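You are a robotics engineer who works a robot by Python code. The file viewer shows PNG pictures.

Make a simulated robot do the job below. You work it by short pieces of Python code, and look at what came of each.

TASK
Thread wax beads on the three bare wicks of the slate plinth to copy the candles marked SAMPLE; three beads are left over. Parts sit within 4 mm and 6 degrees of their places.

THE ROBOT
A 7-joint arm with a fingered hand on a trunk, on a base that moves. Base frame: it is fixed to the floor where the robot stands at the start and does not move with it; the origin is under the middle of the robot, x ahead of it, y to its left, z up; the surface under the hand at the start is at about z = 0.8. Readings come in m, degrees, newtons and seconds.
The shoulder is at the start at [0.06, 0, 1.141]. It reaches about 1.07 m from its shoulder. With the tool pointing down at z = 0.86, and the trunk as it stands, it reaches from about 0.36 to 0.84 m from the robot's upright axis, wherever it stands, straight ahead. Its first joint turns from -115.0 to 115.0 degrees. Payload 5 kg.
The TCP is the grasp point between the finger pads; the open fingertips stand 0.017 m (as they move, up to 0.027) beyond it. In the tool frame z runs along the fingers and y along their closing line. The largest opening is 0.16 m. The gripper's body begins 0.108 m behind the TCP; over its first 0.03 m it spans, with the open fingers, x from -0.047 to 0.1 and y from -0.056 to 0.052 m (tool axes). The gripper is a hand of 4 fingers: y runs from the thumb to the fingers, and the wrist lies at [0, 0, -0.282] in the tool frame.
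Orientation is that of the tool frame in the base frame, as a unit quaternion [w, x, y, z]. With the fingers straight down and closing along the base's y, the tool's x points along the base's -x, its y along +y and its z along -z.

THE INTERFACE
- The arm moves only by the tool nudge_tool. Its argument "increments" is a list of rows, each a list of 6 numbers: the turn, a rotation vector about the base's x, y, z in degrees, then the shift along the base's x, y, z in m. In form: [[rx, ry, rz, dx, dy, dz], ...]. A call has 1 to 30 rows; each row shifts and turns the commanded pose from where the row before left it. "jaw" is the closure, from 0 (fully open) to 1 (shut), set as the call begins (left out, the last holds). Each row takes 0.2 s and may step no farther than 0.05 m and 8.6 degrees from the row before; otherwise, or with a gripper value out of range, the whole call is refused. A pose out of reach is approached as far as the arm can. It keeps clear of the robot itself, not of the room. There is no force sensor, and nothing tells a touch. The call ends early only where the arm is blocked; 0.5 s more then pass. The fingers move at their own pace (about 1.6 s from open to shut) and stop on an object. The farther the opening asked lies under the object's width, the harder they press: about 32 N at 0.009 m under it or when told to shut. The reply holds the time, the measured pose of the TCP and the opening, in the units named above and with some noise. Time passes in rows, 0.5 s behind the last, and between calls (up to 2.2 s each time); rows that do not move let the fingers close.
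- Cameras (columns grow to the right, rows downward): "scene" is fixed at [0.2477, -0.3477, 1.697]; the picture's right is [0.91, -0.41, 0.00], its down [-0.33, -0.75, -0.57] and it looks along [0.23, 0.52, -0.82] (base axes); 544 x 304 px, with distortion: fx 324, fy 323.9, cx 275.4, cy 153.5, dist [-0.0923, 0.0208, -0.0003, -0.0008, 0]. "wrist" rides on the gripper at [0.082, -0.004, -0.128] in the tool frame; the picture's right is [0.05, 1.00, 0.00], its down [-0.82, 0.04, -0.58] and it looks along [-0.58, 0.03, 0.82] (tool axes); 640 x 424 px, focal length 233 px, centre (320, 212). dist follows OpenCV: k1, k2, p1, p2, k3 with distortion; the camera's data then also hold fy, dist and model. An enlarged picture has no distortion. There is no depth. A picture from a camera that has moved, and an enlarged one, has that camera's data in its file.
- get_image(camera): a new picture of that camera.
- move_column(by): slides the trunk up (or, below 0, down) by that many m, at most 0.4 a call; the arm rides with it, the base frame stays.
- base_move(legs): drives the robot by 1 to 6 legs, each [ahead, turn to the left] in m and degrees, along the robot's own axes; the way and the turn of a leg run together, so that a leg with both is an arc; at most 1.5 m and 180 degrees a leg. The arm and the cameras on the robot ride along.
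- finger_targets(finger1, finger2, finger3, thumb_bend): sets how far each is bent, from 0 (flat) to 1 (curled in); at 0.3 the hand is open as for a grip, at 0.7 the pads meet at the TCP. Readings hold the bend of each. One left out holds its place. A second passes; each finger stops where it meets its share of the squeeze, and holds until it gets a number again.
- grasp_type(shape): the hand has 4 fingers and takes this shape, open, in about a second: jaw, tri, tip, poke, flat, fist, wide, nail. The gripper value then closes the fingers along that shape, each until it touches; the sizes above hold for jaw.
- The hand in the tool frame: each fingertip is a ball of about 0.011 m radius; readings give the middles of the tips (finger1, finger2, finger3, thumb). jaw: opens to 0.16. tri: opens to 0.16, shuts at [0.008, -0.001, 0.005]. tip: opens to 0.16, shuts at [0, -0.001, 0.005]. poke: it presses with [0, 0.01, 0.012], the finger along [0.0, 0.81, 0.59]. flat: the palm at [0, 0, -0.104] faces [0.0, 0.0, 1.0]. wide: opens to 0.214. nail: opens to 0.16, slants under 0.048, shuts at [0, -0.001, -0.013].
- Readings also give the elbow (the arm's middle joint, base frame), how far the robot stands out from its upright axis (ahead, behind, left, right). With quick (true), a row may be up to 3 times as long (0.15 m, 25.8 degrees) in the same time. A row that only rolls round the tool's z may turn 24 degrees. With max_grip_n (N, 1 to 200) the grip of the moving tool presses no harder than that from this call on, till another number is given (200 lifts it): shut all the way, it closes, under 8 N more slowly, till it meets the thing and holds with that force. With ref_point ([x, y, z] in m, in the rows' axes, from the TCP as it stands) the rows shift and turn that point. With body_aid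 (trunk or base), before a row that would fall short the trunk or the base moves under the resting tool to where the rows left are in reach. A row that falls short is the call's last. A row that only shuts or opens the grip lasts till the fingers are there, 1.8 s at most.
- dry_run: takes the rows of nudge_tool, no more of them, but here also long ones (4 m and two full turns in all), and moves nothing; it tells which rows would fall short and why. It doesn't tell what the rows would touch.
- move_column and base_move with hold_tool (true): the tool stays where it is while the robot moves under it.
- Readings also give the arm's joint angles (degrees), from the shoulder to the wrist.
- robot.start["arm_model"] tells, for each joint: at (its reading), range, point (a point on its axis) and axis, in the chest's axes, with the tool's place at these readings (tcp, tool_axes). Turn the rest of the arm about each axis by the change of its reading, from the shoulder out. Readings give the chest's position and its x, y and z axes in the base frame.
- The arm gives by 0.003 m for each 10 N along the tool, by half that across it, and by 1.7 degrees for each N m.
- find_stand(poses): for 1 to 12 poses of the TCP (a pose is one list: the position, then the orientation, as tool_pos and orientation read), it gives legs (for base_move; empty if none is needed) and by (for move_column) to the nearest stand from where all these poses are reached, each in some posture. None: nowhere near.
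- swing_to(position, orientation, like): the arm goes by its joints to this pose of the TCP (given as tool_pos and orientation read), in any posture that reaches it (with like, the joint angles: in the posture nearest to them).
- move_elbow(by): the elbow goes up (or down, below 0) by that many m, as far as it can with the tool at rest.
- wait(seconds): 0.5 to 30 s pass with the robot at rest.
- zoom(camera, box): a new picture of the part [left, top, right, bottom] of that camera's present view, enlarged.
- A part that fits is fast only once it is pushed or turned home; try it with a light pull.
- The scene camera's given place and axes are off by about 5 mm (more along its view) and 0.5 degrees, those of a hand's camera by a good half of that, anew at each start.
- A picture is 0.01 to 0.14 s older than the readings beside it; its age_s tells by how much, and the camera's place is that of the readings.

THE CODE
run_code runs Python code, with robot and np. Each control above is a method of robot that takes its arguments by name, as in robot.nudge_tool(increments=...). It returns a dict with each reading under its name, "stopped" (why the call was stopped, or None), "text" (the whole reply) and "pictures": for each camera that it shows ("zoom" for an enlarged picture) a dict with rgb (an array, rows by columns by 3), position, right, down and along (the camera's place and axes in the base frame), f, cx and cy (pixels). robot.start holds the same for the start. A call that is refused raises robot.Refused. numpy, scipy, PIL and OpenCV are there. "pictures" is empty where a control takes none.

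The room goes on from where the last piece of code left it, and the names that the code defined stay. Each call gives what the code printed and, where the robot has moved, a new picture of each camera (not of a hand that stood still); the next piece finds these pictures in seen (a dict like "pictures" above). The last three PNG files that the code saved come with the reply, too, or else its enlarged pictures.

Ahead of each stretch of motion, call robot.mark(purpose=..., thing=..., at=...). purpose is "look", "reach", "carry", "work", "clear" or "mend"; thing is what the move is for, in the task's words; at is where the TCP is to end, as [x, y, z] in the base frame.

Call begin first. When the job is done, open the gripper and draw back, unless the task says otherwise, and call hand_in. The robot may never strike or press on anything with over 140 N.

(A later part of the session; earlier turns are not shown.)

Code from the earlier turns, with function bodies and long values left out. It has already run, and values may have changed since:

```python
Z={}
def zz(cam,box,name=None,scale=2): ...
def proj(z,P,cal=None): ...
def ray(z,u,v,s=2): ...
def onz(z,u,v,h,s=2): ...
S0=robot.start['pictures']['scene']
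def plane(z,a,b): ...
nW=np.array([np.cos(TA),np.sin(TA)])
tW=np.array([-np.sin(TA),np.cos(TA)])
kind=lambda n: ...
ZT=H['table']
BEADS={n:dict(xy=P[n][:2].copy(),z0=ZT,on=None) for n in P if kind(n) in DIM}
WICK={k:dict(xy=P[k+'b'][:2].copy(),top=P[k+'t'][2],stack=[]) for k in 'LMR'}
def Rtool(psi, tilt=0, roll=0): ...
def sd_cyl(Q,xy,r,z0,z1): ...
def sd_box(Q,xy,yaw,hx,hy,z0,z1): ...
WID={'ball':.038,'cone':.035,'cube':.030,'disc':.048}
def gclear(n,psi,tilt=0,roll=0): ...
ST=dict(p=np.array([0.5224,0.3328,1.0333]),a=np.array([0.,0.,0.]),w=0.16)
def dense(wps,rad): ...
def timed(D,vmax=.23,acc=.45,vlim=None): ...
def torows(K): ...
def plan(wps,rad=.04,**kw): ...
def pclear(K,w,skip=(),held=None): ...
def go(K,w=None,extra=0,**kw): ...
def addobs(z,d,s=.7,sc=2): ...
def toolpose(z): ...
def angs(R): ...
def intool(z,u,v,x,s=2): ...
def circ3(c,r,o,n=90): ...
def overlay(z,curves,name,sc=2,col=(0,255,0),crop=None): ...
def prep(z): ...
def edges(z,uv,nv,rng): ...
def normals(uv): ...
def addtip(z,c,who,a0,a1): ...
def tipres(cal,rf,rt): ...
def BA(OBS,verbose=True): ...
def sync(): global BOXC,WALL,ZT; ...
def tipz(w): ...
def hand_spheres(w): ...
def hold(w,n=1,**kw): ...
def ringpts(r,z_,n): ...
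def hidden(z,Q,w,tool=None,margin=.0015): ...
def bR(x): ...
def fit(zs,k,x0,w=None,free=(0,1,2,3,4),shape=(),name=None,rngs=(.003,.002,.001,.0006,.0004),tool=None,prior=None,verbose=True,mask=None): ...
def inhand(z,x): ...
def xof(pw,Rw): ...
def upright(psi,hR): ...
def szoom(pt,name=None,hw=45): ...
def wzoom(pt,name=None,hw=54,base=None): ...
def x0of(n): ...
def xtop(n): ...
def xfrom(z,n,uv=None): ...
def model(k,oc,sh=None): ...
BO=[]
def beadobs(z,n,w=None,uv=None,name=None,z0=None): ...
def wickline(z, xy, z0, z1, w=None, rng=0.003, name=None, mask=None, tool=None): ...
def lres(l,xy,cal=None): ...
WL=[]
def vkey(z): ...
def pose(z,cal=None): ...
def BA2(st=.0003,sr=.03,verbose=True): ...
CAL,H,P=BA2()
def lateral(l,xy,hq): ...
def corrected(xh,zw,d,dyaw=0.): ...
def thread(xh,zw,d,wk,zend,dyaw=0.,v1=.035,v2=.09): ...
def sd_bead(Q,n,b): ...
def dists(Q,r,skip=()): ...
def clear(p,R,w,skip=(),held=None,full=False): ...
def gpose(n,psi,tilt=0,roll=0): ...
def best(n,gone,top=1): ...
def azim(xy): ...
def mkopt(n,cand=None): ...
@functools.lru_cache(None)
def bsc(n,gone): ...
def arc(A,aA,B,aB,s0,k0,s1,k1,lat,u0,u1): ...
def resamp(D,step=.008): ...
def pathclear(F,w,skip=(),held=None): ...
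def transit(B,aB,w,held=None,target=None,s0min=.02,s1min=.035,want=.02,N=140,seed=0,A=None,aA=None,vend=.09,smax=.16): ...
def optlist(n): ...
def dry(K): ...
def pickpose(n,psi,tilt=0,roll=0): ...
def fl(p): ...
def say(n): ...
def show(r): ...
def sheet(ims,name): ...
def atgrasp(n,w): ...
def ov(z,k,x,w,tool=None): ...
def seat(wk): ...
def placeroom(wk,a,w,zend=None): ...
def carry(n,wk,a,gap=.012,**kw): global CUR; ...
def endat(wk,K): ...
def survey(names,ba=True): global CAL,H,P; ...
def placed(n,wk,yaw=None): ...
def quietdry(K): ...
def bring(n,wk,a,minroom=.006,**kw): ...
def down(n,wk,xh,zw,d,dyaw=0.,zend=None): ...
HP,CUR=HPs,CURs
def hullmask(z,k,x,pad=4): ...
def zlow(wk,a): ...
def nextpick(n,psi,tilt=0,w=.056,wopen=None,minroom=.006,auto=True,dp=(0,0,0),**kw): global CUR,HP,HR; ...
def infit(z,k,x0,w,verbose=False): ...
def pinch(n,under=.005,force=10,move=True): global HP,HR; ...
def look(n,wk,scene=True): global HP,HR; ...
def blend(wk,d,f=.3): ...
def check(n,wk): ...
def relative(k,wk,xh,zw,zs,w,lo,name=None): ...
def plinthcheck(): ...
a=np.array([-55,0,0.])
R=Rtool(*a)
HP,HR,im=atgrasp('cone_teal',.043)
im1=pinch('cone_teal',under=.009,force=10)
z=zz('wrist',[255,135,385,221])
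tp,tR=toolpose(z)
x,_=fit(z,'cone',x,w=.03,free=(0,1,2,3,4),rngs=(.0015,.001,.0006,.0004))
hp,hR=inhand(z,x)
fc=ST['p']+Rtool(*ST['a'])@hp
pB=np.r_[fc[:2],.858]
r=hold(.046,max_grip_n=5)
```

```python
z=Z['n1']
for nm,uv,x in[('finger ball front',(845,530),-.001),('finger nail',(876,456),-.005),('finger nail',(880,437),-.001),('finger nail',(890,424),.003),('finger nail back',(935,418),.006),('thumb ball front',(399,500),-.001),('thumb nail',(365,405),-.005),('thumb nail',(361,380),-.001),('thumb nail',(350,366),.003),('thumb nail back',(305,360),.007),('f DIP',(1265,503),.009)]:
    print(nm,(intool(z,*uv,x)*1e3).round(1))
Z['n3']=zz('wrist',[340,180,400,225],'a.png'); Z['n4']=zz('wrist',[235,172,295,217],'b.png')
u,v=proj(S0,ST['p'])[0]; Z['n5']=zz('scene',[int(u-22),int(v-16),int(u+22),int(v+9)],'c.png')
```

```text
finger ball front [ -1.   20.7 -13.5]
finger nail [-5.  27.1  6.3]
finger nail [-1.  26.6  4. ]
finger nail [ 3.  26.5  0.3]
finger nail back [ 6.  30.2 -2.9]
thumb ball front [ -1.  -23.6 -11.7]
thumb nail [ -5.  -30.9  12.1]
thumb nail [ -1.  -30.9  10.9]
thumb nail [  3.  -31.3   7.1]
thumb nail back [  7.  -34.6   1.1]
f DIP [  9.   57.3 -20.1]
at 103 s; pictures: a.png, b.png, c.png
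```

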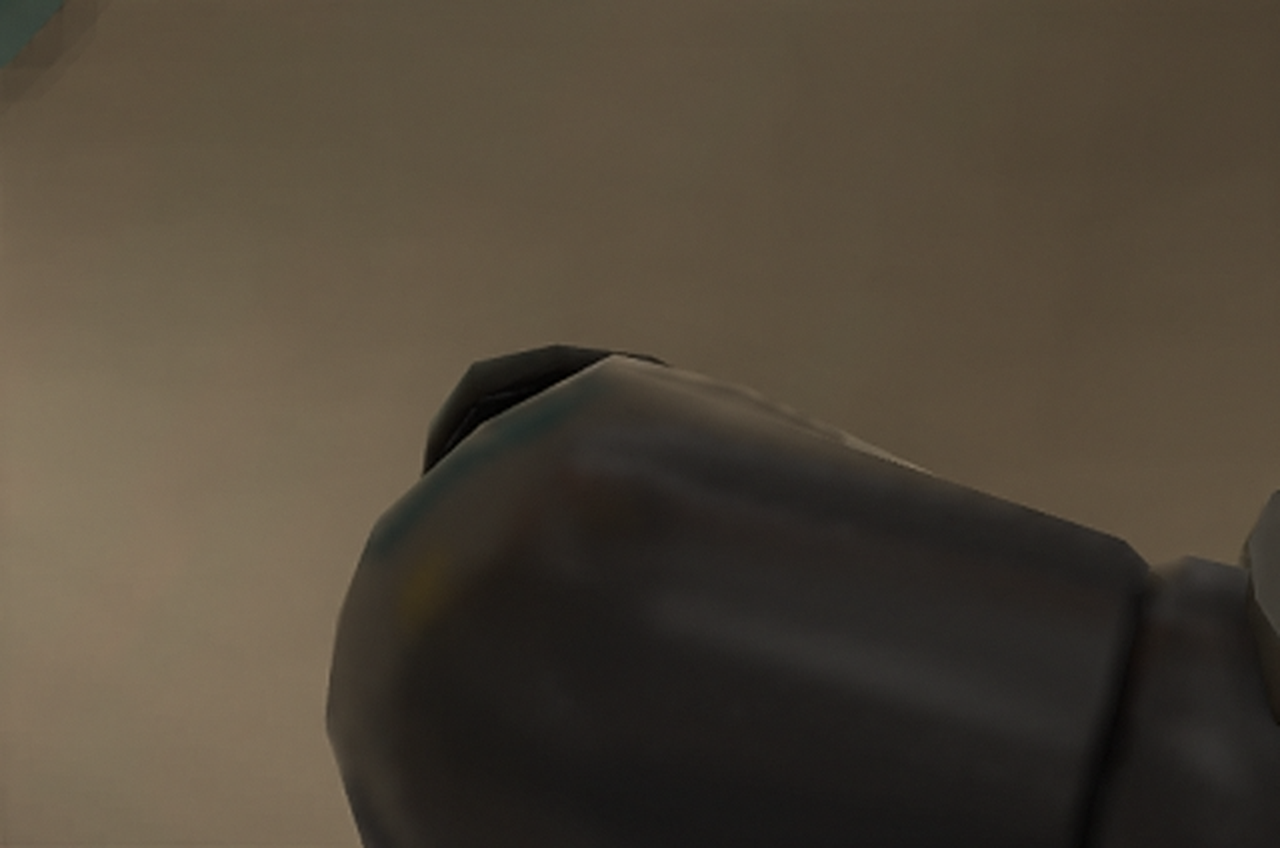

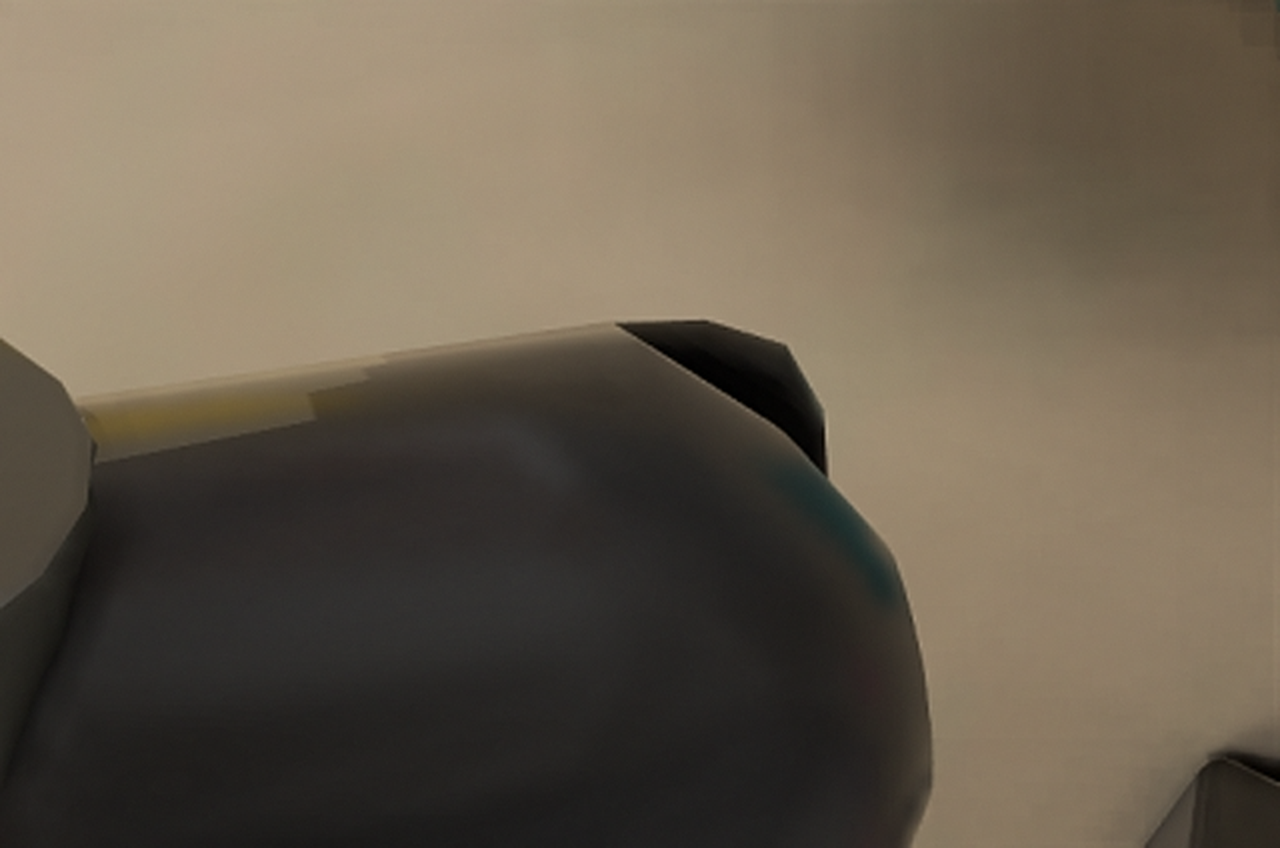

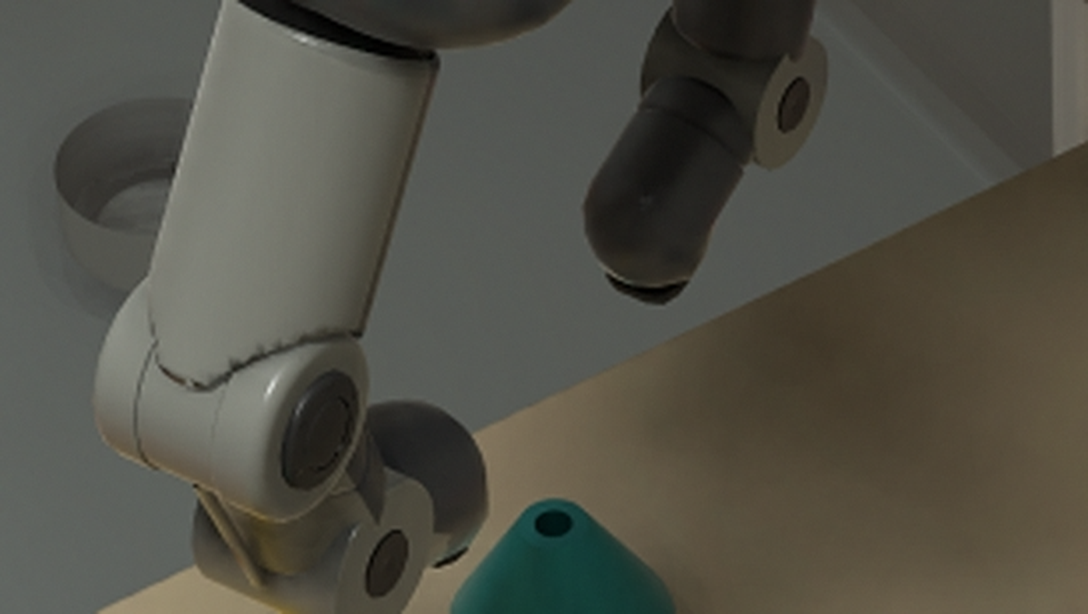

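```python
Z['e1']=zz('wrist',[230,0,640,272],'a.png')
Z['e2']=zz('wrist',[60,0,330,260],'b.png')
```

```text
at 103 s; pictures: a.png, b.png
```

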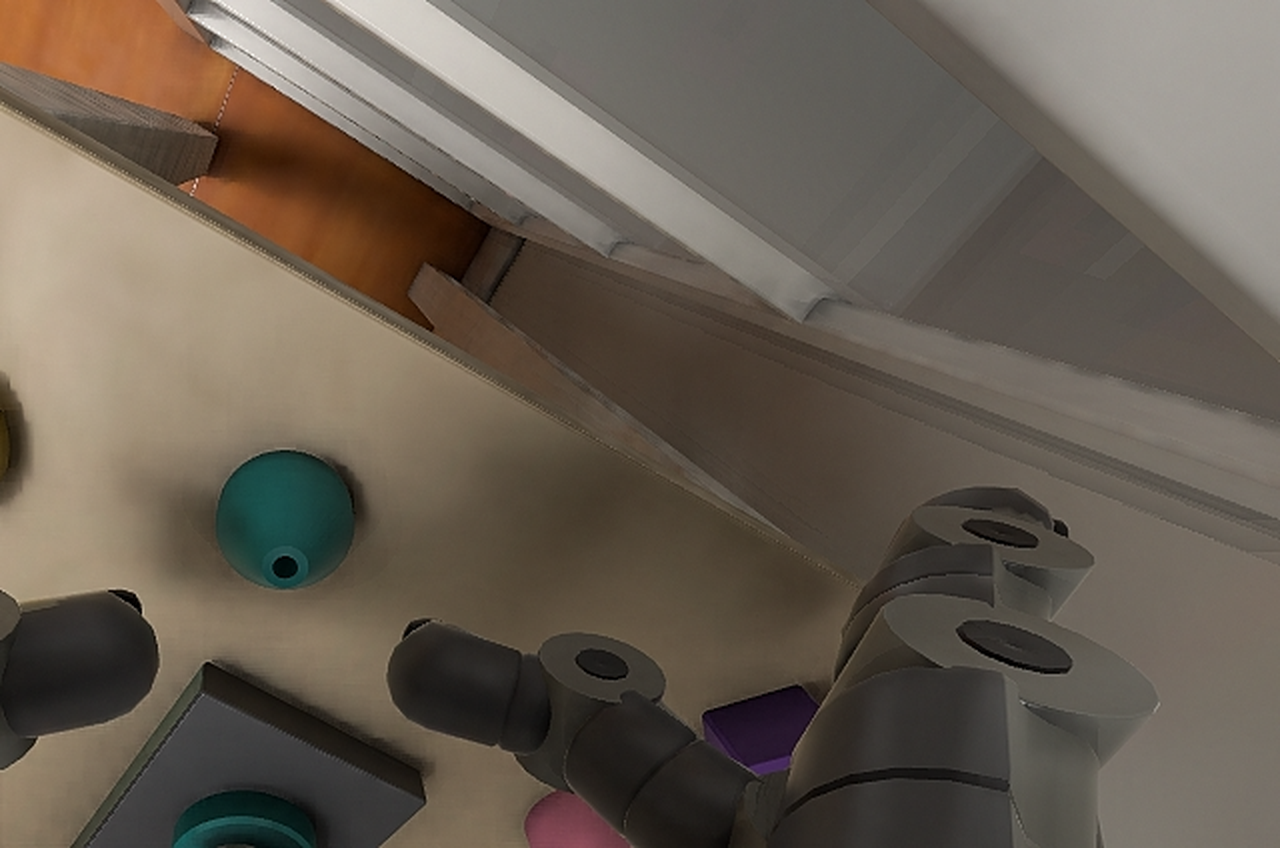

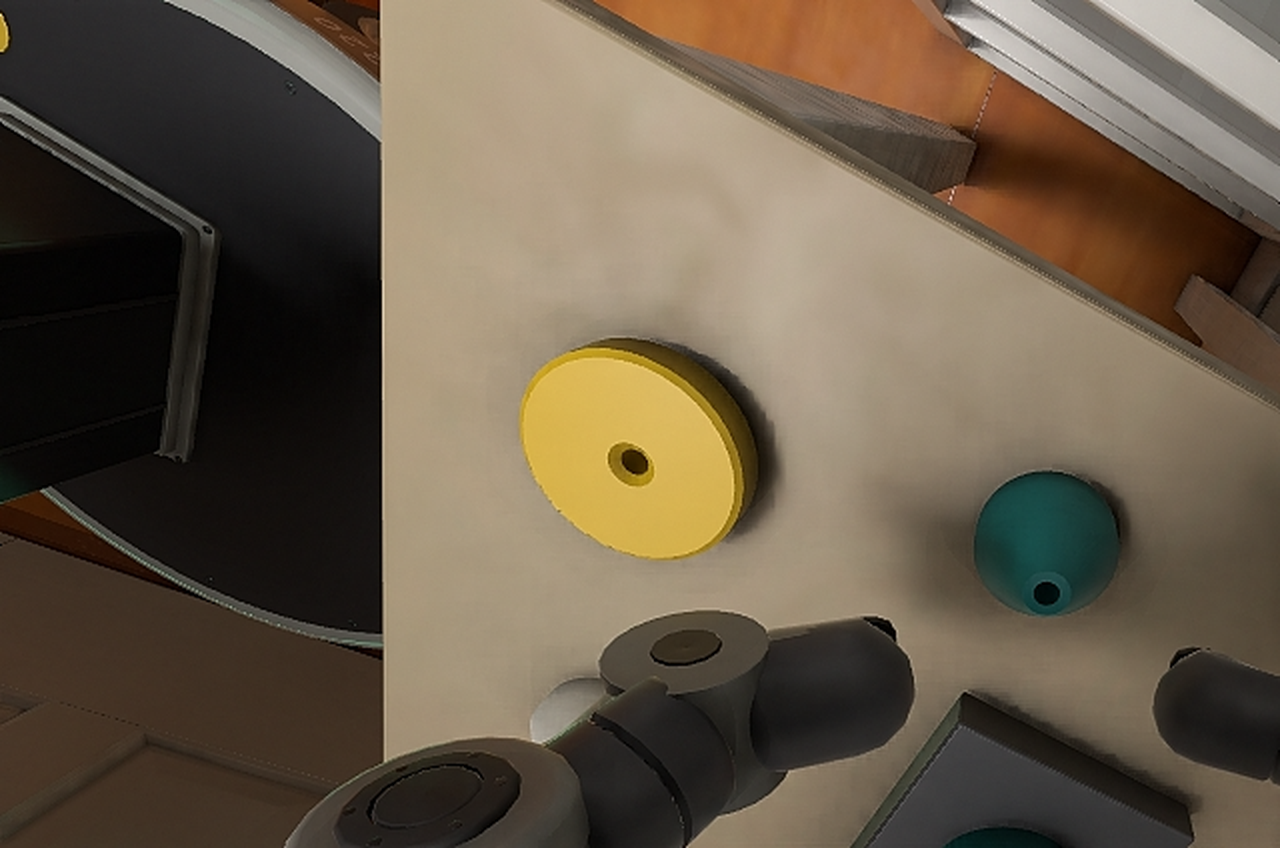

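```python
nt=lambda p:np.round([p[:2]@nW,p[:2]@tW,p[2]],4)
print('left edge',[nt(onz(Z['e1'],*uv,ZT)) for uv in[(0,103),(430,347),(850,580)]],nt(onz(Z['o3'],834,0,ZT)),nt(onz(Z['o3'],729,465,ZT)))
print('front edge',[nt(onz(Z['e2'],*uv,ZT)) for uv in[(381,5),(383,400),(385,755)]],nt(onz(Z['y1'],376,5,ZT)),nt(onz(Z['y1'],282,840,ZT)),nt(onz(Z['p7'],0,210,ZT)),nt(onz(Z['p7'],325,612,ZT)),nt(onz(Z['w2'],0,34,ZT)))
o,n=plane(Z['o3'],(1233,0),(953,622))
for uv in[(905,0),(1280,340)]:
    oo,d=ray(Z['e1'],*uv); print('shelf top edge',nt(oo+d*((o-oo)@n)/(d@n)))
o,n=plane(Z['o3'],(1203,0),(935,622))
for uv in[(868,0),(1280,368)]:
    oo,d=ray(Z['e1'],*uv); print('shelf under edge',nt(oo+d*((o-oo)@n)/(d@n)))
print('shelf foot',nt(onz(Z['e1'],210,47,0)))
for n in BEADS:
    if BEADS[n]['on'] is None: print(n,nt(np.r_[BEADS[n]['xy'],0])[:2])
print('plinth',[nt(P[k])[:2] for k in('pFL','pBL','pFR','pBR')])
```

```text
left edge [array([0.5169, 0.4499, 0.8016]), array([0.6183, 0.4501, 0.8016]), array([0.7592, 0.4516, 0.8016])] [0.4846 0.4496 0.8016] [0.6518 0.4507 0.8016]
front edge [array([0.4545, 0.4348, 0.8016]), array([0.4549, 0.3588, 0.8016]), array([0.4556, 0.2397, 0.8016])] [ 0.4567 -0.146   0.8016] [ 0.4576 -0.357   0.8016] [ 0.4557 -0.0953  0.8016] [ 0.4569 -0.2323  0.8016] [0.4562 0.1944 0.8016]
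shelf top edge [0.6213 0.508  0.8841]
shelf top edge [0.6908 0.5073 0.8855]
shelf under edge [0.6229 0.5103 0.8738]
shelf under edge [0.7066 0.509  0.8761]
shelf foot [0.4641 0.511  0.    ]
ball_pink2 [ 0.6736 -0.1057]
ball_purple [0.7403 0.184 ]
ball_teal [0.7659 0.2621]
cone_pink [0.754  0.3399]
cone_purple [0.5084 0.0929]
cone_teal [0.6082 0.3943]
cone_white [0.5167 0.284 ]
cone_yellow [ 0.6278 -0.2611]
cube_pink [0.5735 0.0306]
cube_purple [0.7795 0.3986]
cube_white [ 0.6766 -0.183 ]
cube_yellow [ 0.6798 -0.2508]
disc_pink [ 0.6431 -0.0176]
disc_purple2 [ 0.7458 -0.2311]
disc_white1 [0.5046 0.0178]
disc_yellow [0.5136 0.3768]
plinth [array([0.6076, 0.3437]), array([0.6909, 0.3348]), array([0.5774, 0.0765]), array([0.6603, 0.067 ])]
at 103 s; pictures: none, as the robot has not moved
```

```python
BEADS['cone_teal']['xy']=np.array([.5170,.5098])
optlist('cube_pink')
def tryplace(n,wk,psis,tilts,roll=0):
    global HP,CUR
    HPs,CURs=HP.copy(),CUR
    for t in tilts:
        p,R=gpose(n,0,t); HP=R.T@(np.r_[BEADS[n]['xy'],ZT]-p); CUR=n
        print(n,'at',wk,'tilt',t,[(a,)+placeroom(wk,[a,t,roll],WID[kind(n)]+.016) for a in psis])
    HP,CUR=HPs,CURs
tryplace('cube_pink','L',[-175.2,-85.2,4.8,94.8],[-14,-10,-7,0,7])
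```

```text
cube_pink tilt 0 -91:1 -86:4 -81:2
cube_pink tilt 7 -86:1 -81:2
cube_pink tilt 14 -211:3
cube_pink tilt -7 -121:10 -116:9 -111:9 -106:9 -101:8 -96:5 -91:3 -86:2 -81:1
cube_pink tilt -14 -181:1 -176:2 -171:3 -121:14 -116:13 -111:13 -106:10 -101:8 -96:5 -91:3 -86:2 -81:1
cube_pink at L tilt -14 [(-175.2, 7, 'wickM'), (-85.2, -14, 'wickM'), (4.8, 4, 'wickM'), (94.8, 20, 'wickM')]
cube_pink at L tilt -10 [(-175.2, 6, 'wickM'), (-85.2, -6, 'wickM'), (4.8, 4, 'wickM'), (94.8, 8, 'wickM')]
cube_pink at L tilt -7 [(-175.2, 6, 'wickM'), (-85.2, 1, 'wickM'), (4.8, 5, 'wickM'), (94.8, 0, 'wickM')]
cube_pink at L tilt 0 [(-175.2, 6, 'wickM'), (-85.2, 19, 'wickM'), (4.8, 4, 'wickM'), (94.8, -16, 'wickM')]
cube_pink at L tilt 7 [(-175.2, 6, 'wickM'), (-85.2, 38, 'wickM'), (4.8, 5, 'wickM'), (94.8, -9, 'wickM')]
at 103 s; pictures: none, as the robot has not moved
```

```python
b=BEADS['cube_purple']
for t in(0,7,10,14,-14):
    row=[]
    for a in [b['yaw']+q+dq for q in(0,90,-180) for dq in(-20,-15,-10,-5,0,5,10,15,20)]:
        p,R=gpose('cube_purple',a,t); c=clear(p+np.outer([0,.015,.03,.05,.08,.12],[0,0,1]),R,.046,skip=('cube_purple',))
        if c[0]>0.002: row.append('%.0f:%.0f%s'%(a,c[0]*1e3,c[1][:6]))
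    print(t,row)
tryplace('cube_purple','M',[-100,-85.2,80,94.8],[7,14])
# a closer look at the wall: its foot line on the floor and the skirting
print('wall/floor',[nt(onz(Z['e1'],*uv,0)) for uv in[(490,228),(462,282)]],'skirting top',[nt(onz(Z['e1'],*uv,.08)) for uv in[(524,240),(490,303)]])
```

```text
0 []
7 ['42:12wall', '47:6wall']
10 ['42:15wall', '47:9wall', '52:3wall']
14 ['-8:2cone_p', '42:18wall', '47:12wall', '52:7wall']
-14 []
cube_purple at M tilt 7 [(-100, 22, 'disc_purple1'), (-85.2, 33, 'disc_purple1'), (80, 44, 'wickR'), (94.8, 33, 'disc_purple1')]
cube_purple at M tilt 14 [(-100, 22, 'disc_purple1'), (-85.2, 33, 'wickL'), (80, 37, 'wickR'), (94.8, 33, 'wickR')]
wall/floor [array([0.8206, 0.5092, 0.    ]), array([0.824 , 0.4477, 0.    ])] skirting top [array([0.8397, 0.5132, 0.08  ]), array([0.8439, 0.4461, 0.08  ])]
at 103 s; pictures: none, as the robot has not moved
```

```python
pB,aB=pickpose('cube_purple',48.5,13.5); pB=pB+[0,0,.0008]
K=transit(pB,aB,.046,target='cube_purple',s0min=.005,s1min=.03,want=.022)
print([ (round(pathclear(K[i:i+1],max(.046,.16-.016*i),('cube_purple',))[0][0]*1e3)) for i in range(len(K))]); print(K.round(3)); print(quietdry(K))
```

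```text
path [0.005 0.058 0.03  0.068 0.    0.    1.   ] 18 rows, top 0.907 least room 9.8 mm to wall at [ 0.684  0.544  0.847 48.5   13.5    0.   ]
[26, 34, 41, 40, 40, 41, 31, 23, 27, 33, 49, 57, 52, 45, 30, 15, 10, 10, 10]
[[  0.518   0.507   0.858 -55.      0.      0.   ]
 [  0.518   0.507   0.866 -54.284   0.093   0.   ]
 [  0.523   0.508   0.879 -50.029   0.648   0.   ]
 [  0.533   0.51    0.889 -44.22    1.406   0.   ]
 [  0.546   0.513   0.897 -37.077   2.338   0.   ]
 [  0.56    0.516   0.902 -29.429   3.335   0.   ]
 [  0.573   0.519   0.905 -21.781   4.333   0.   ]
 [  0.586   0.522   0.907 -14.133   5.33    0.   ]
 [  0.598   0.525   0.907  -6.485   6.328   0.   ]
 [  0.61    0.528   0.907   1.163   7.326   0.   ]
 [  0.623   0.53    0.906   8.811   8.323   0.   ]
 [  0.635   0.533   0.903  16.459   9.321   0.   ]
 [  0.648   0.536   0.899  24.107  10.318   0.   ]
 [  0.661   0.539   0.893  31.755  11.316   0.   ]
 [  0.674   0.542   0.883  39.297  12.3     0.   ]
 [  0.683   0.544   0.868  45.487  13.107   0.   ]
 [  0.684   0.544   0.849  48.5    13.5     0.   ]
 [  0.684   0.544   0.833  48.5    13.5     0.   ]
 [  0.684   0.544   0.827  48.5    13.5     0.   ]]
True
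at 103 s; pictures: scene, wrist
```

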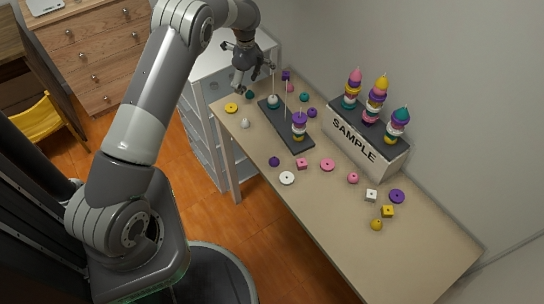

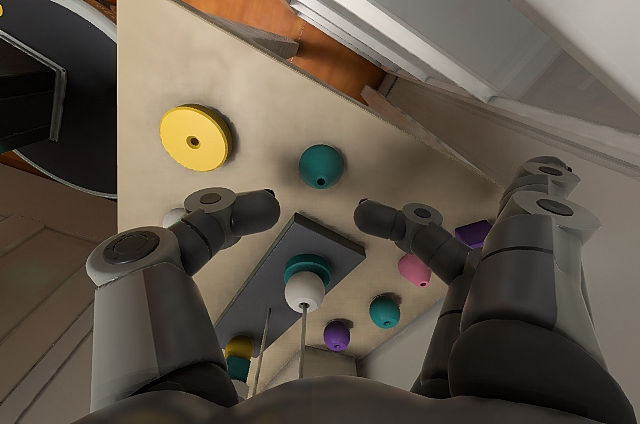

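```python
pB=pB+[.0002,-.0015,0]
K=transit(pB,aB,.046,target='cube_purple',s0min=.005,s1min=.03,want=.022)
robot.mark(purpose='reach',thing='purple cube bead',at=fl(pB))
r=robot.grasp_type(shape='jaw'); show(r)
go(K,w=.046,max_grip_n=10); CUR='cube_purple'
HP,HR,im=atgrasp('cube_purple',.046); print(HP+HR[:,2]*(-.005+HP[2])); sheet([im,szoom(ST['p']+[0,0,.04])['rgb']],'a.png')
```

```text
path [0.005 0.054 0.03  0.067 0.    0.    1.   ] 18 rows, top 0.905 least room 9.9 mm to wall at [ 0.684  0.543  0.847 48.5   13.5    0.   ]
t 103.7 None tool [0.5155, 0.5075, 0.8563] w 0.1597 tips [[0.0918, 0.0062], [0.09, 0.0078], [0.0951, 0.0052], [-0.0898, 0.0052]] J [-42.5, 55.1, 9.6, 70.3, -27.1, 64.9, 0.8]
cmd [0.6844 0.5428 0.8273] [48.5 13.5  0. ] 18 rows
t 107.8 None tool [0.6841, 0.5437, 0.8258] w 0.0457 tips [[0.0328, 0.0065], [0.0328, 0.0059], [0.033, 0.0061], [-0.0363, 0.0038]] J [-32.4, 75.8, 24.9, 37.6, -43.6, 66.2, -108.6]
bead in the open hand (mm) [ 6.78  0.45 23.87] foot at (command frame) [0.6833 0.5423 0.8025] map [0.6853 0.5448] yaw -28.4
[0.0024 0.0005 0.0055]
at 108 s; pictures: scene, wrist, a.png
```

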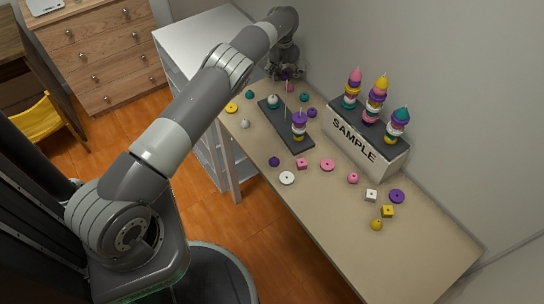

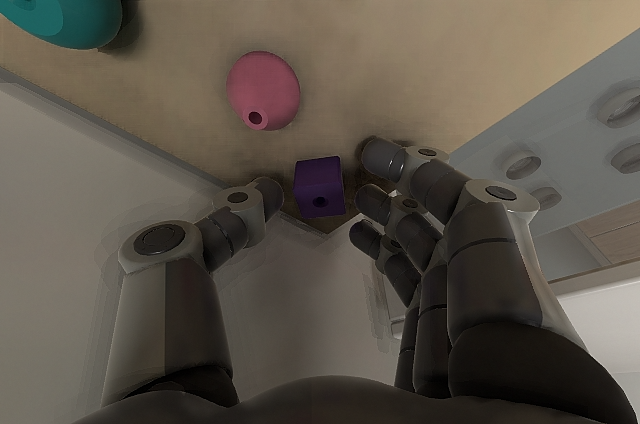

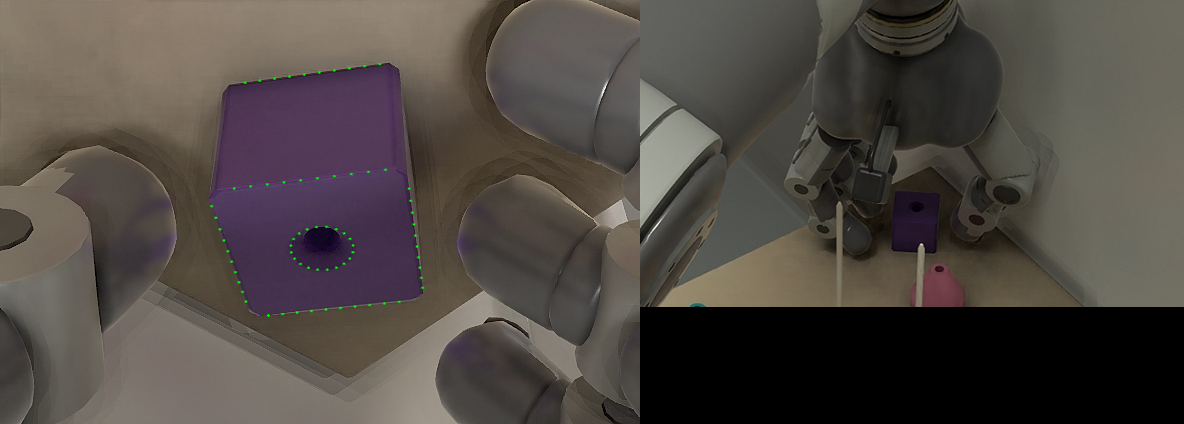

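```python
def edgescore(z,k,x,w):
    R=bR(x); Pm,Tm,V=model(k,R.T@(pose(z)[0]-x[:3])); Q=x[:3]+Pm@R.T; T=Tm@R.T; V=V&~hidden(z,Q,w)
    uv=proj(z,Q); d=proj(z,Q+T*1e-4)-uv; d/=np.linalg.norm(d,axis=1)[:,None]; e,g=edges(z,uv,np.c_[d[:,1],-d[:,0]],3.)
    return ((np.linalg.norm(e-uv,axis=1)<1.2)&(g>1.2))[V].mean()
def cubefit(n,yaws=(0,-4,-8,-13,4)):
    global HP,HR
    z=zz('wrist',[266,150,374,221]); tp,tR=toolpose(z); hp=HP.copy(); hp[1]=.001; c=[]
    for dy in yaws:
        x0=xof(tp+tR@hp,tR@HR); x0[5]+=np.radians(dy); x=infit(z,'cube',x0,ST['w']); c.append((edgescore(z,'cube',x,ST['w']),dy,x))
    s,dy,x=max(c,key=lambda q:q[0]); HP,HR=inhand(z,x)
    print('score %.2f'%s,'held at',(HP*1e3).round(2),'lean',np.degrees(x[3:5]).round(1),'yaw',np.degrees(x[5]).round(1)); return ov(z,'cube',x,ST['w'])
r=hold(.025,max_grip_n=10)
sheet([cubefit('cube_purple')],'a.png')
```

```text
t 109.2 None tool [0.6842, 0.5435, 0.8262] w 0.0275 tips [[0.0221, 0.0045], [0.0267, 0.0067], [0.0205, 0.0054], [-0.0235, 0.0031]] J [-32.4, 75.7, 24.9, 37.7, -43.6, 66.1, -108.5]
score 0.84 held at [ 5.92  1.06 24.42] lean [-2.7 -3.7] yaw -31.5
at 109 s; pictures: scene, wrist, a.png
```

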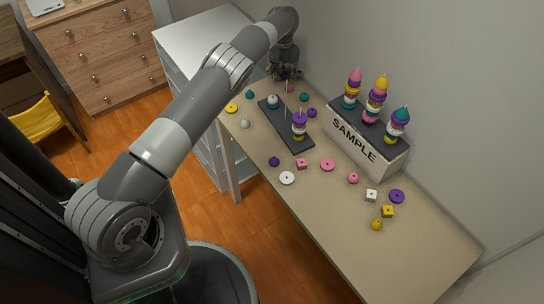

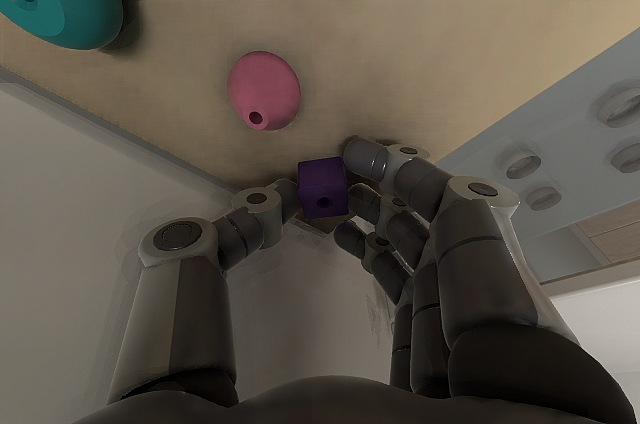

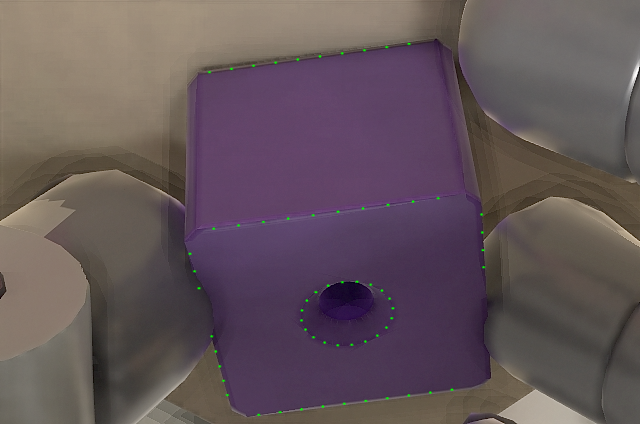

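```python
a=upright(84.3,HR); a[2]*=.55; print(a)
K=carry('cube_purple','M',a,gap=.022); print(K.round(3)); r=robot.dry_run(increments=torows(K)); print(r['text'])
```

```text
[84.3    13.0876 -2.6591]
room at the wick (33, 'wickR')
path [ 0.03   0.062  0.004  0.063 -0.001  0.193  0.954] 13 rows, top 1.078 least room 10.0 mm to wall at [ 0.684  0.543  0.827 48.5   13.5    0.   ]
[[ 0.684  0.543  0.827 48.5   13.5    0.   ]
 [ 0.684  0.543  0.836 48.5   13.5    0.   ]
 [ 0.684  0.543  0.86  48.5   13.5    0.   ]
 [ 0.677  0.528  0.896 48.5   13.5    0.   ]
 [ 0.666  0.505  0.931 50.062 13.482 -0.116]
 [ 0.653  0.479  0.962 55.261 13.422 -0.502]
 [ 0.64   0.451  0.993 61.986 13.345 -1.002]
 [ 0.626  0.421  1.021 69.286 13.261 -1.544]
 [ 0.612  0.392  1.047 76.019 13.183 -2.044]
 [ 0.6    0.366  1.065 80.565 13.131 -2.382]
 [ 0.591  0.347  1.076 83.099 13.101 -2.57 ]
 [ 0.584  0.332  1.078 84.3   13.088 -2.659]
 [ 0.581  0.326  1.069 84.3   13.088 -2.659]
 [ 0.581  0.326  1.063 84.3   13.088 -2.659]]
every row is in reach
fingertips at the last pose, as now bent (base frame): [[0.556, 0.301, 1.052], [0.554, 0.331, 1.057], [0.563, 0.359, 1.065], [0.604, 0.325, 1.059]]
at 109 s; pictures: scene, wrist
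```

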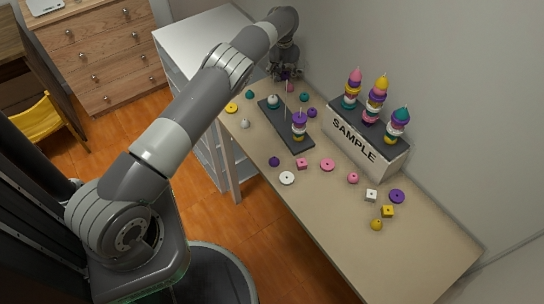

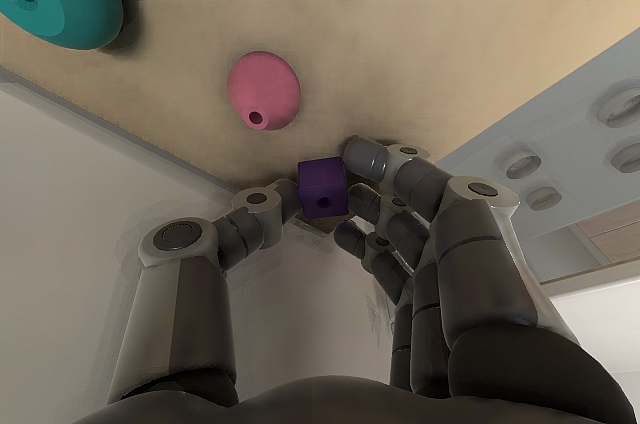

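```python
robot.mark(purpose='carry',thing='purple cube bead',at=endat('M',K)); go(K)
im=cubefit('cube_purple'); xh,zw,d=look('cube_purple','M')
Z['m1']=zz('wrist',[255,95,385,211],'b.png')
```

```text
cmd [0.5815 0.3257 1.063 ] [84.3    13.0876 -2.6591] 13 rows
t 112.3 None tool [0.582, 0.3255, 1.0626] w 0.0244 tips [[0.0208, 0.0062], [0.0258, 0.007], [0.0212, 0.0056], [-0.0253, 0.0042]] J [5.0, 34.8, 45.5, 86.8, -33.9, 72.2, -155.0]
score 0.91 held at [ 6.51  0.95 24.45] lean [0.3 0.8] yaw 4.4
cube foot [0.5797 0.3262 1.0364] tilt rx,ry [0.29 0.81] yaw 4.3 med px 0.12 n 110 []
 reading-cmd [ 0.4  1.  -1.3] in hand [ 6.49  0.95 24.49] foot over tip 22.8
 wrist: wick-bead -1.01 mm along [-1.     -0.0002] (map -1.32) n 18 len 187 dia 3.6
 scene lean [0.3 1.1 4.5]
 scene: wick-bead -0.81 mm along [-0.8941  0.4479] (map -1.00) n 17 dia 3.8 bead shift [1.4 2.1]
 => [1.02 0.26] map: [1.32 0.41] lines 2
 wick in the command frame - map [-0.69 -1.18]
at 112 s; pictures: scene, wrist, a.png, b.png
```

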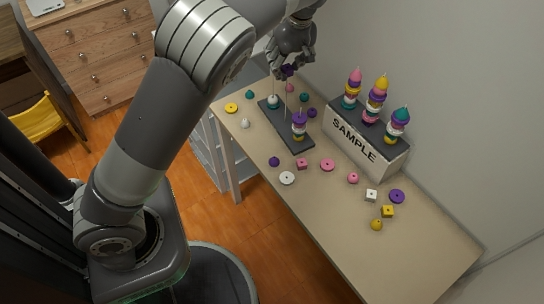

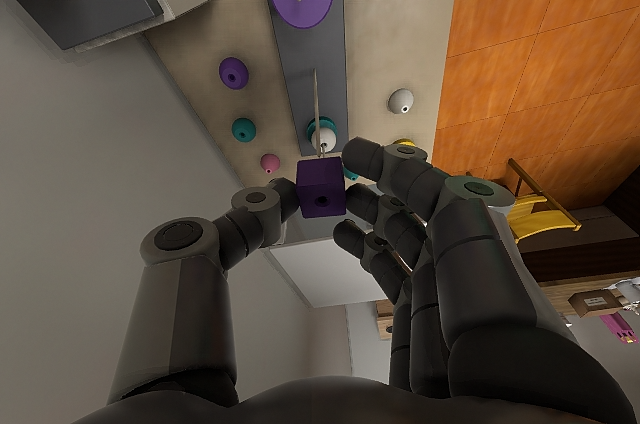

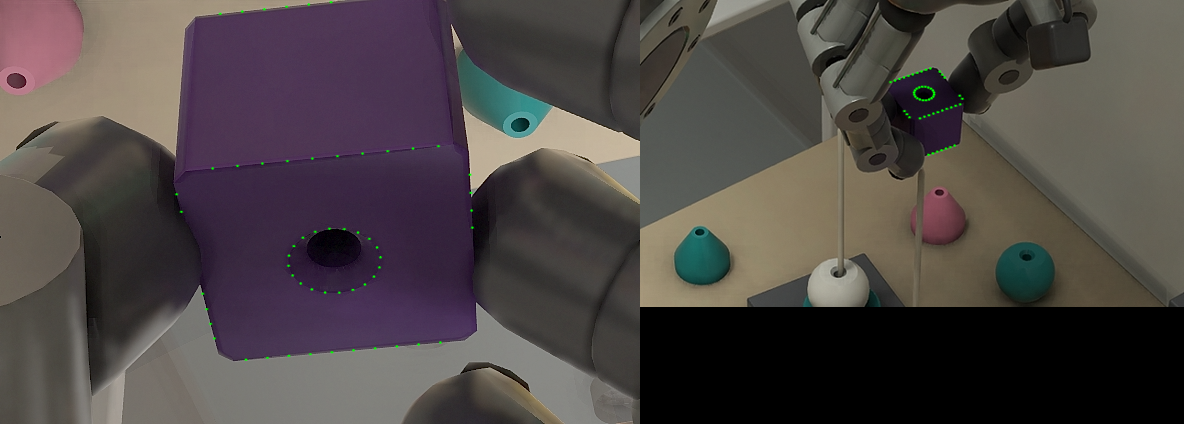

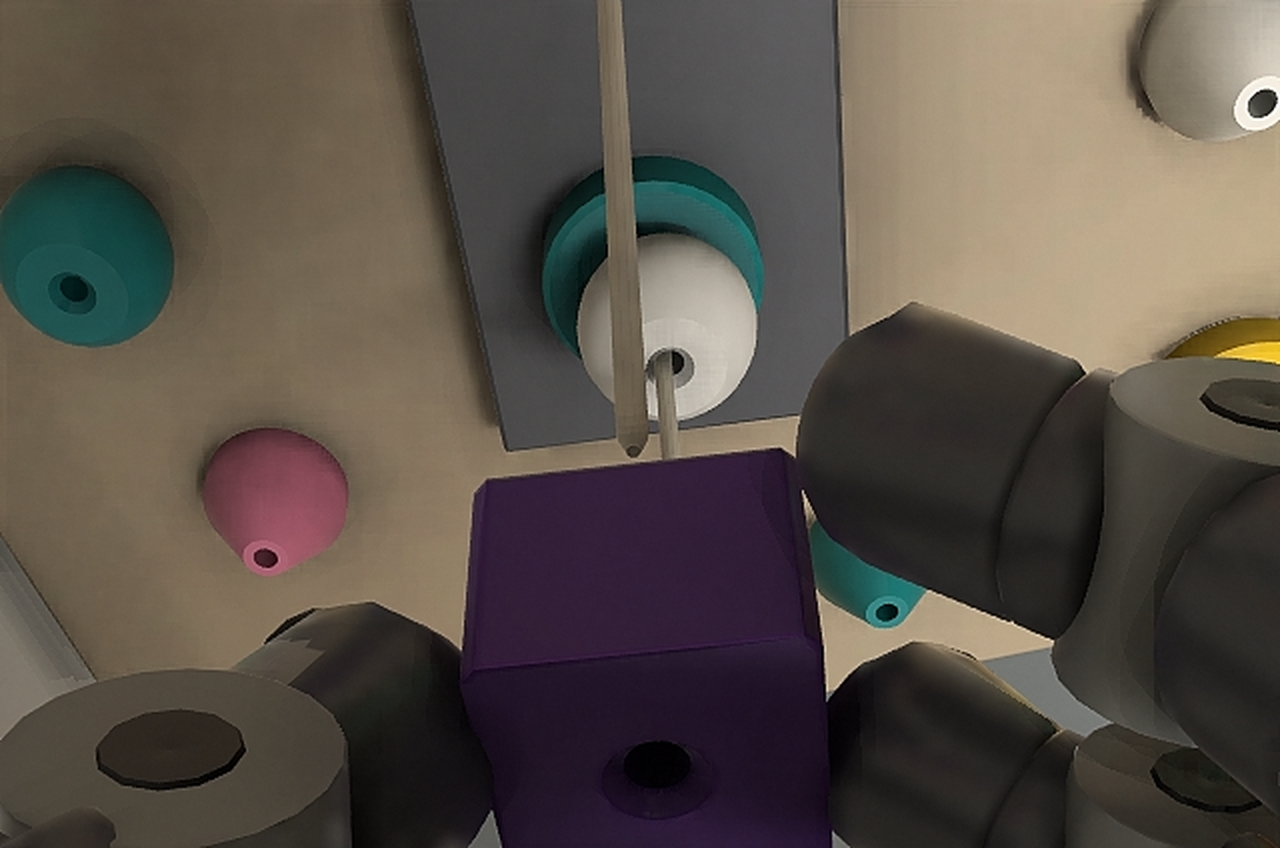

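```python
addobs(Z['m1'],{'Mt':(633,450.5)},s=.5)
BO=[o for o in BO if not (o[1]=='cone_teal' and False)]
_ct=BEADS['cone_teal']['xy'].copy()
_sync=sync
def sync():
    keep={n:BEADS[n]['xy'].copy() for n in MOVED}; _sync()
    for n,v in keep.items():
        if BEADS[n]['on'] is None: BEADS[n]['xy']=v
MOVED={'cone_teal'}
Z['m2']=zz('wrist',[262,55,370,126]); l=wickline(Z['m2'],WICK['M']['xy'],.825,.95); WL.append(('M',l))
survey(['ball_teal','cone_pink','cone_white','ball_purple'])
print('view',(CAL[vkey(Z['m1'])][:3]*1e3).round(2),np.degrees(CAL[vkey(Z['m1'])][3:]).round(3), 'tip px',proj(Z['m1'],P['Mt'])[0]*2+.5)
HPo=HP.copy(); xh,zw,d=look('cube_purple','M')
```

```text
ball_teal seen - map [ 0.3  0.4 -2.5] 0.0
cone_white seen - map [-0.1 -0.3 -1.8] 0.0
ball_purple seen - map [ 0.3  0.1 -2.6] 0.0
{'table': 0.8013, 'pl': 0.8168, 'tLR': 0.9747, 'Mt': 1.0146, 'ball': 0.8313, 'cone': 0.8313, 'cube': 0.8273, 'disc': 0.8153} [-0.44  0.05  1.39] [-0.016  0.088 -0.096]
wall 0.8387529972588532 table back 0.8296323864693045 0.8322655672153667
view [-0.11  0.88 -0.87] [0.017 0.011 0.036] tip px [632.8131 450.9031]
cube foot [0.58   0.3261 1.0377] tilt rx,ry [0.26 0.87] yaw 4.3 med px 0.12 n 109 []
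 reading-cmd [ 0.4  1.  -1.3] in hand [ 6.18  0.7  23.19] foot over tip 24.5
 wrist: wick-bead -0.94 mm along [-1.     -0.0038] (map -0.99) n 17 len 187 dia 3.6
 scene lean [0.3 1.5 4.7]
 scene: wick-bead -0.81 mm along [-0.8938  0.4484] (map -0.87) n 18 dia 3.7 bead shift [0.2 0.1]
 => [0.94 0.06] map: [0.99 0.03] lines 2
 wick in the command frame - map [-0.45 -0.99]
at 112 s; pictures: a.png
```

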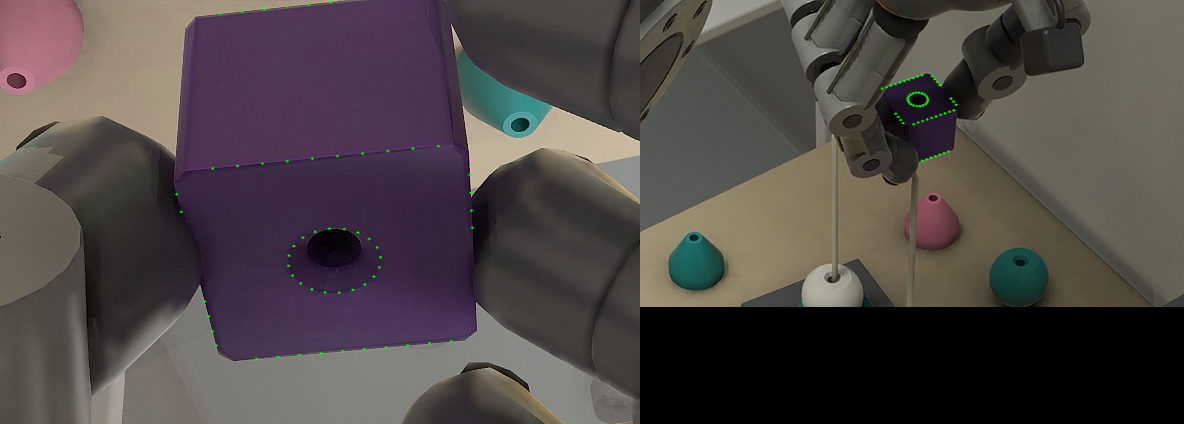

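```python
HP=HPo
x=down('cube_purple','M',xh,zw,d,dyaw=.4,zend=WICK['M']['top']-.098)
```

```text
room 31.1 wickR
cmd [0.582  0.3259 0.9166] [84.9067 12.9114 -1.7404] 13 rows
t 115.4 None tool [0.5812, 0.3273, 0.9163] w 0.0243 tips [[0.0208, 0.0062], [0.0254, 0.0072], [0.0212, 0.0056], [-0.0253, 0.0042]] J [1.9, 44.9, 40.4, 94.0, -36.2, 52.7, -145.8]
moved in the pinch (mm) [-0.67 -0.81  0.45] lean [ 0.2 -1.2] yaw 3.3 foot over seat 74.2
at 115 s; pictures: scene, wrist, a.png
```

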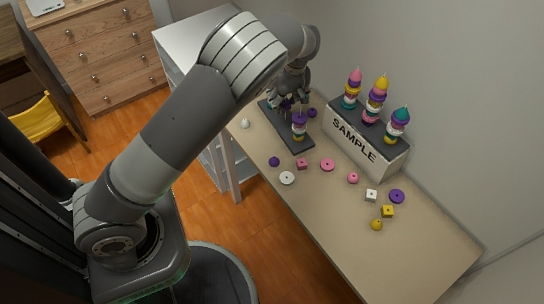

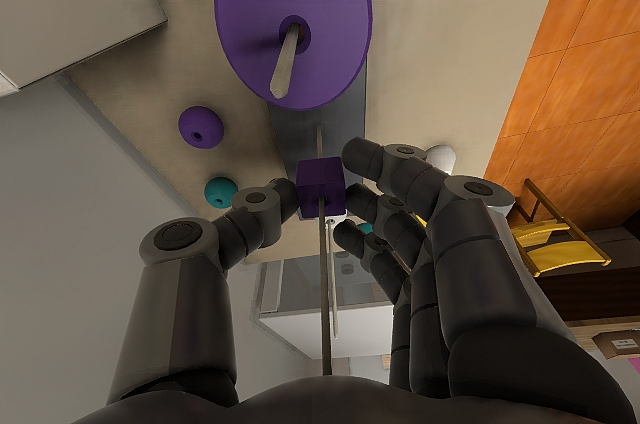

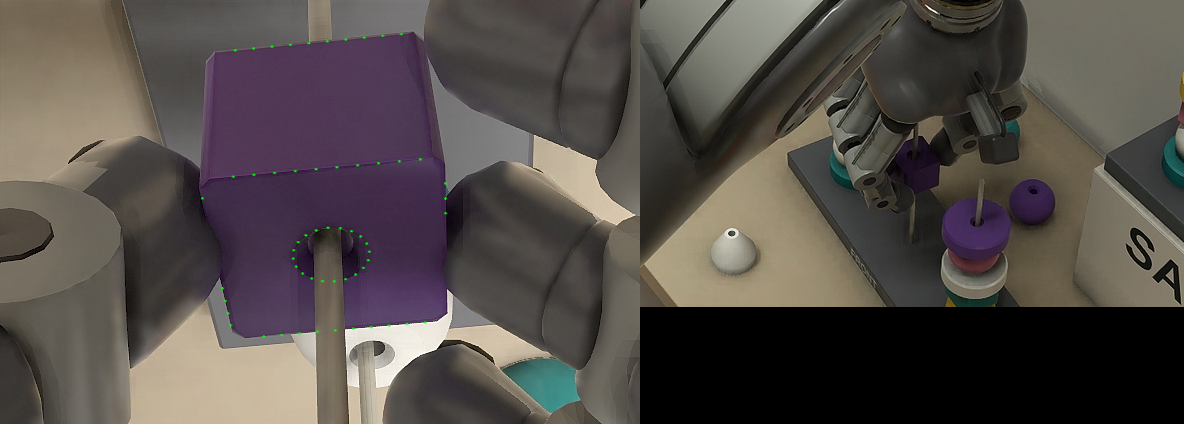

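```python
robot.mark(purpose='clear',thing='purple cube bead',at=fl(ST['p']))
hold(.0285,max_grip_n=3); x=check('cube_purple','M')
```

```text
t 116.5 None tool [0.5811, 0.3275, 0.9167] w 0.0281 tips [[0.0238, 0.0064], [0.0262, 0.0072], [0.0244, 0.0059], [-0.0271, 0.0045]] J [1.9, 44.8, 40.5, 94.0, -36.2, 52.7, -145.8]
moved in the pinch (mm) [-0.08 -0.53  1.37] lean [ 1.6 -0.7] yaw 3.8 foot over seat 73.2
at 116 s; pictures: scene, wrist, a.png
```

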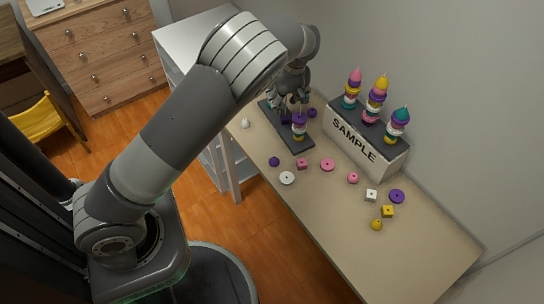

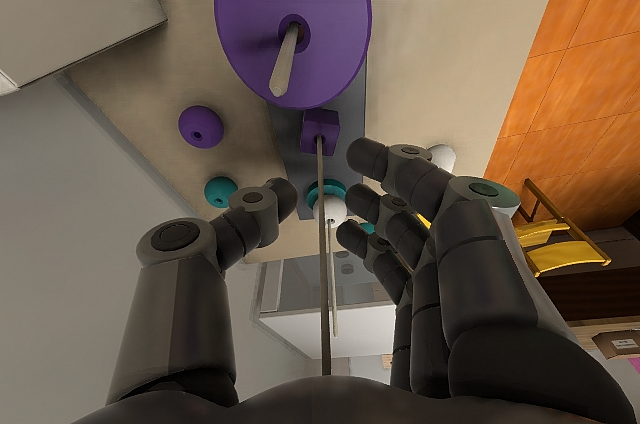

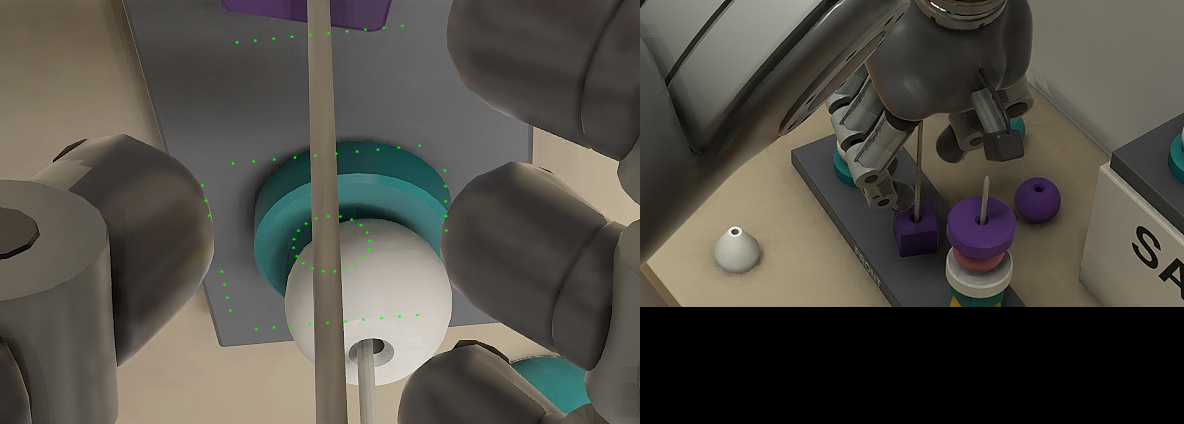

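```python
placed('cube_purple','M')
def cubeyaw(n,cams=('wrist','scene'),name='a.png',yaws=range(-40,50,6)):
    b=BEADS[n]; c=np.r_[b['xy'],b['z0']+.013]; ims=[]; out=[]
    for cam in cams:
        z=wzoom(c) if cam=='wrist' else szoom(c,hw=45); cand=[]
        for y in yaws:
            x,_=fit(z,'cube',np.r_[b['xy'],b['z0'],0,0,np.radians(y)],free=(0,1,5),rngs=(.002,.001,.0006),verbose=False); cand.append((edgescore(z,'cube',x,None),x))
        s,x=max(cand,key=lambda q:q[0]); print(n,cam,'score %.2f'%s,'yaw %.1f'%((np.degrees(x[5])+45)%90-45),'off wick',((x[:2]-b['xy'])*1e3).round(1)); ims.append(ov(z,'cube',x,None)); out.append(x)
    sheet(ims,name); return out
o=cubeyaw('cube_purple')
```

```text
cube_purple wrist score 0.80 yaw -12.3 off wick [0.4 0.6]
cube_purple scene score 0.96 yaw -11.9 off wick [0.1 1. ]
at 116 s; pictures: a.png
```

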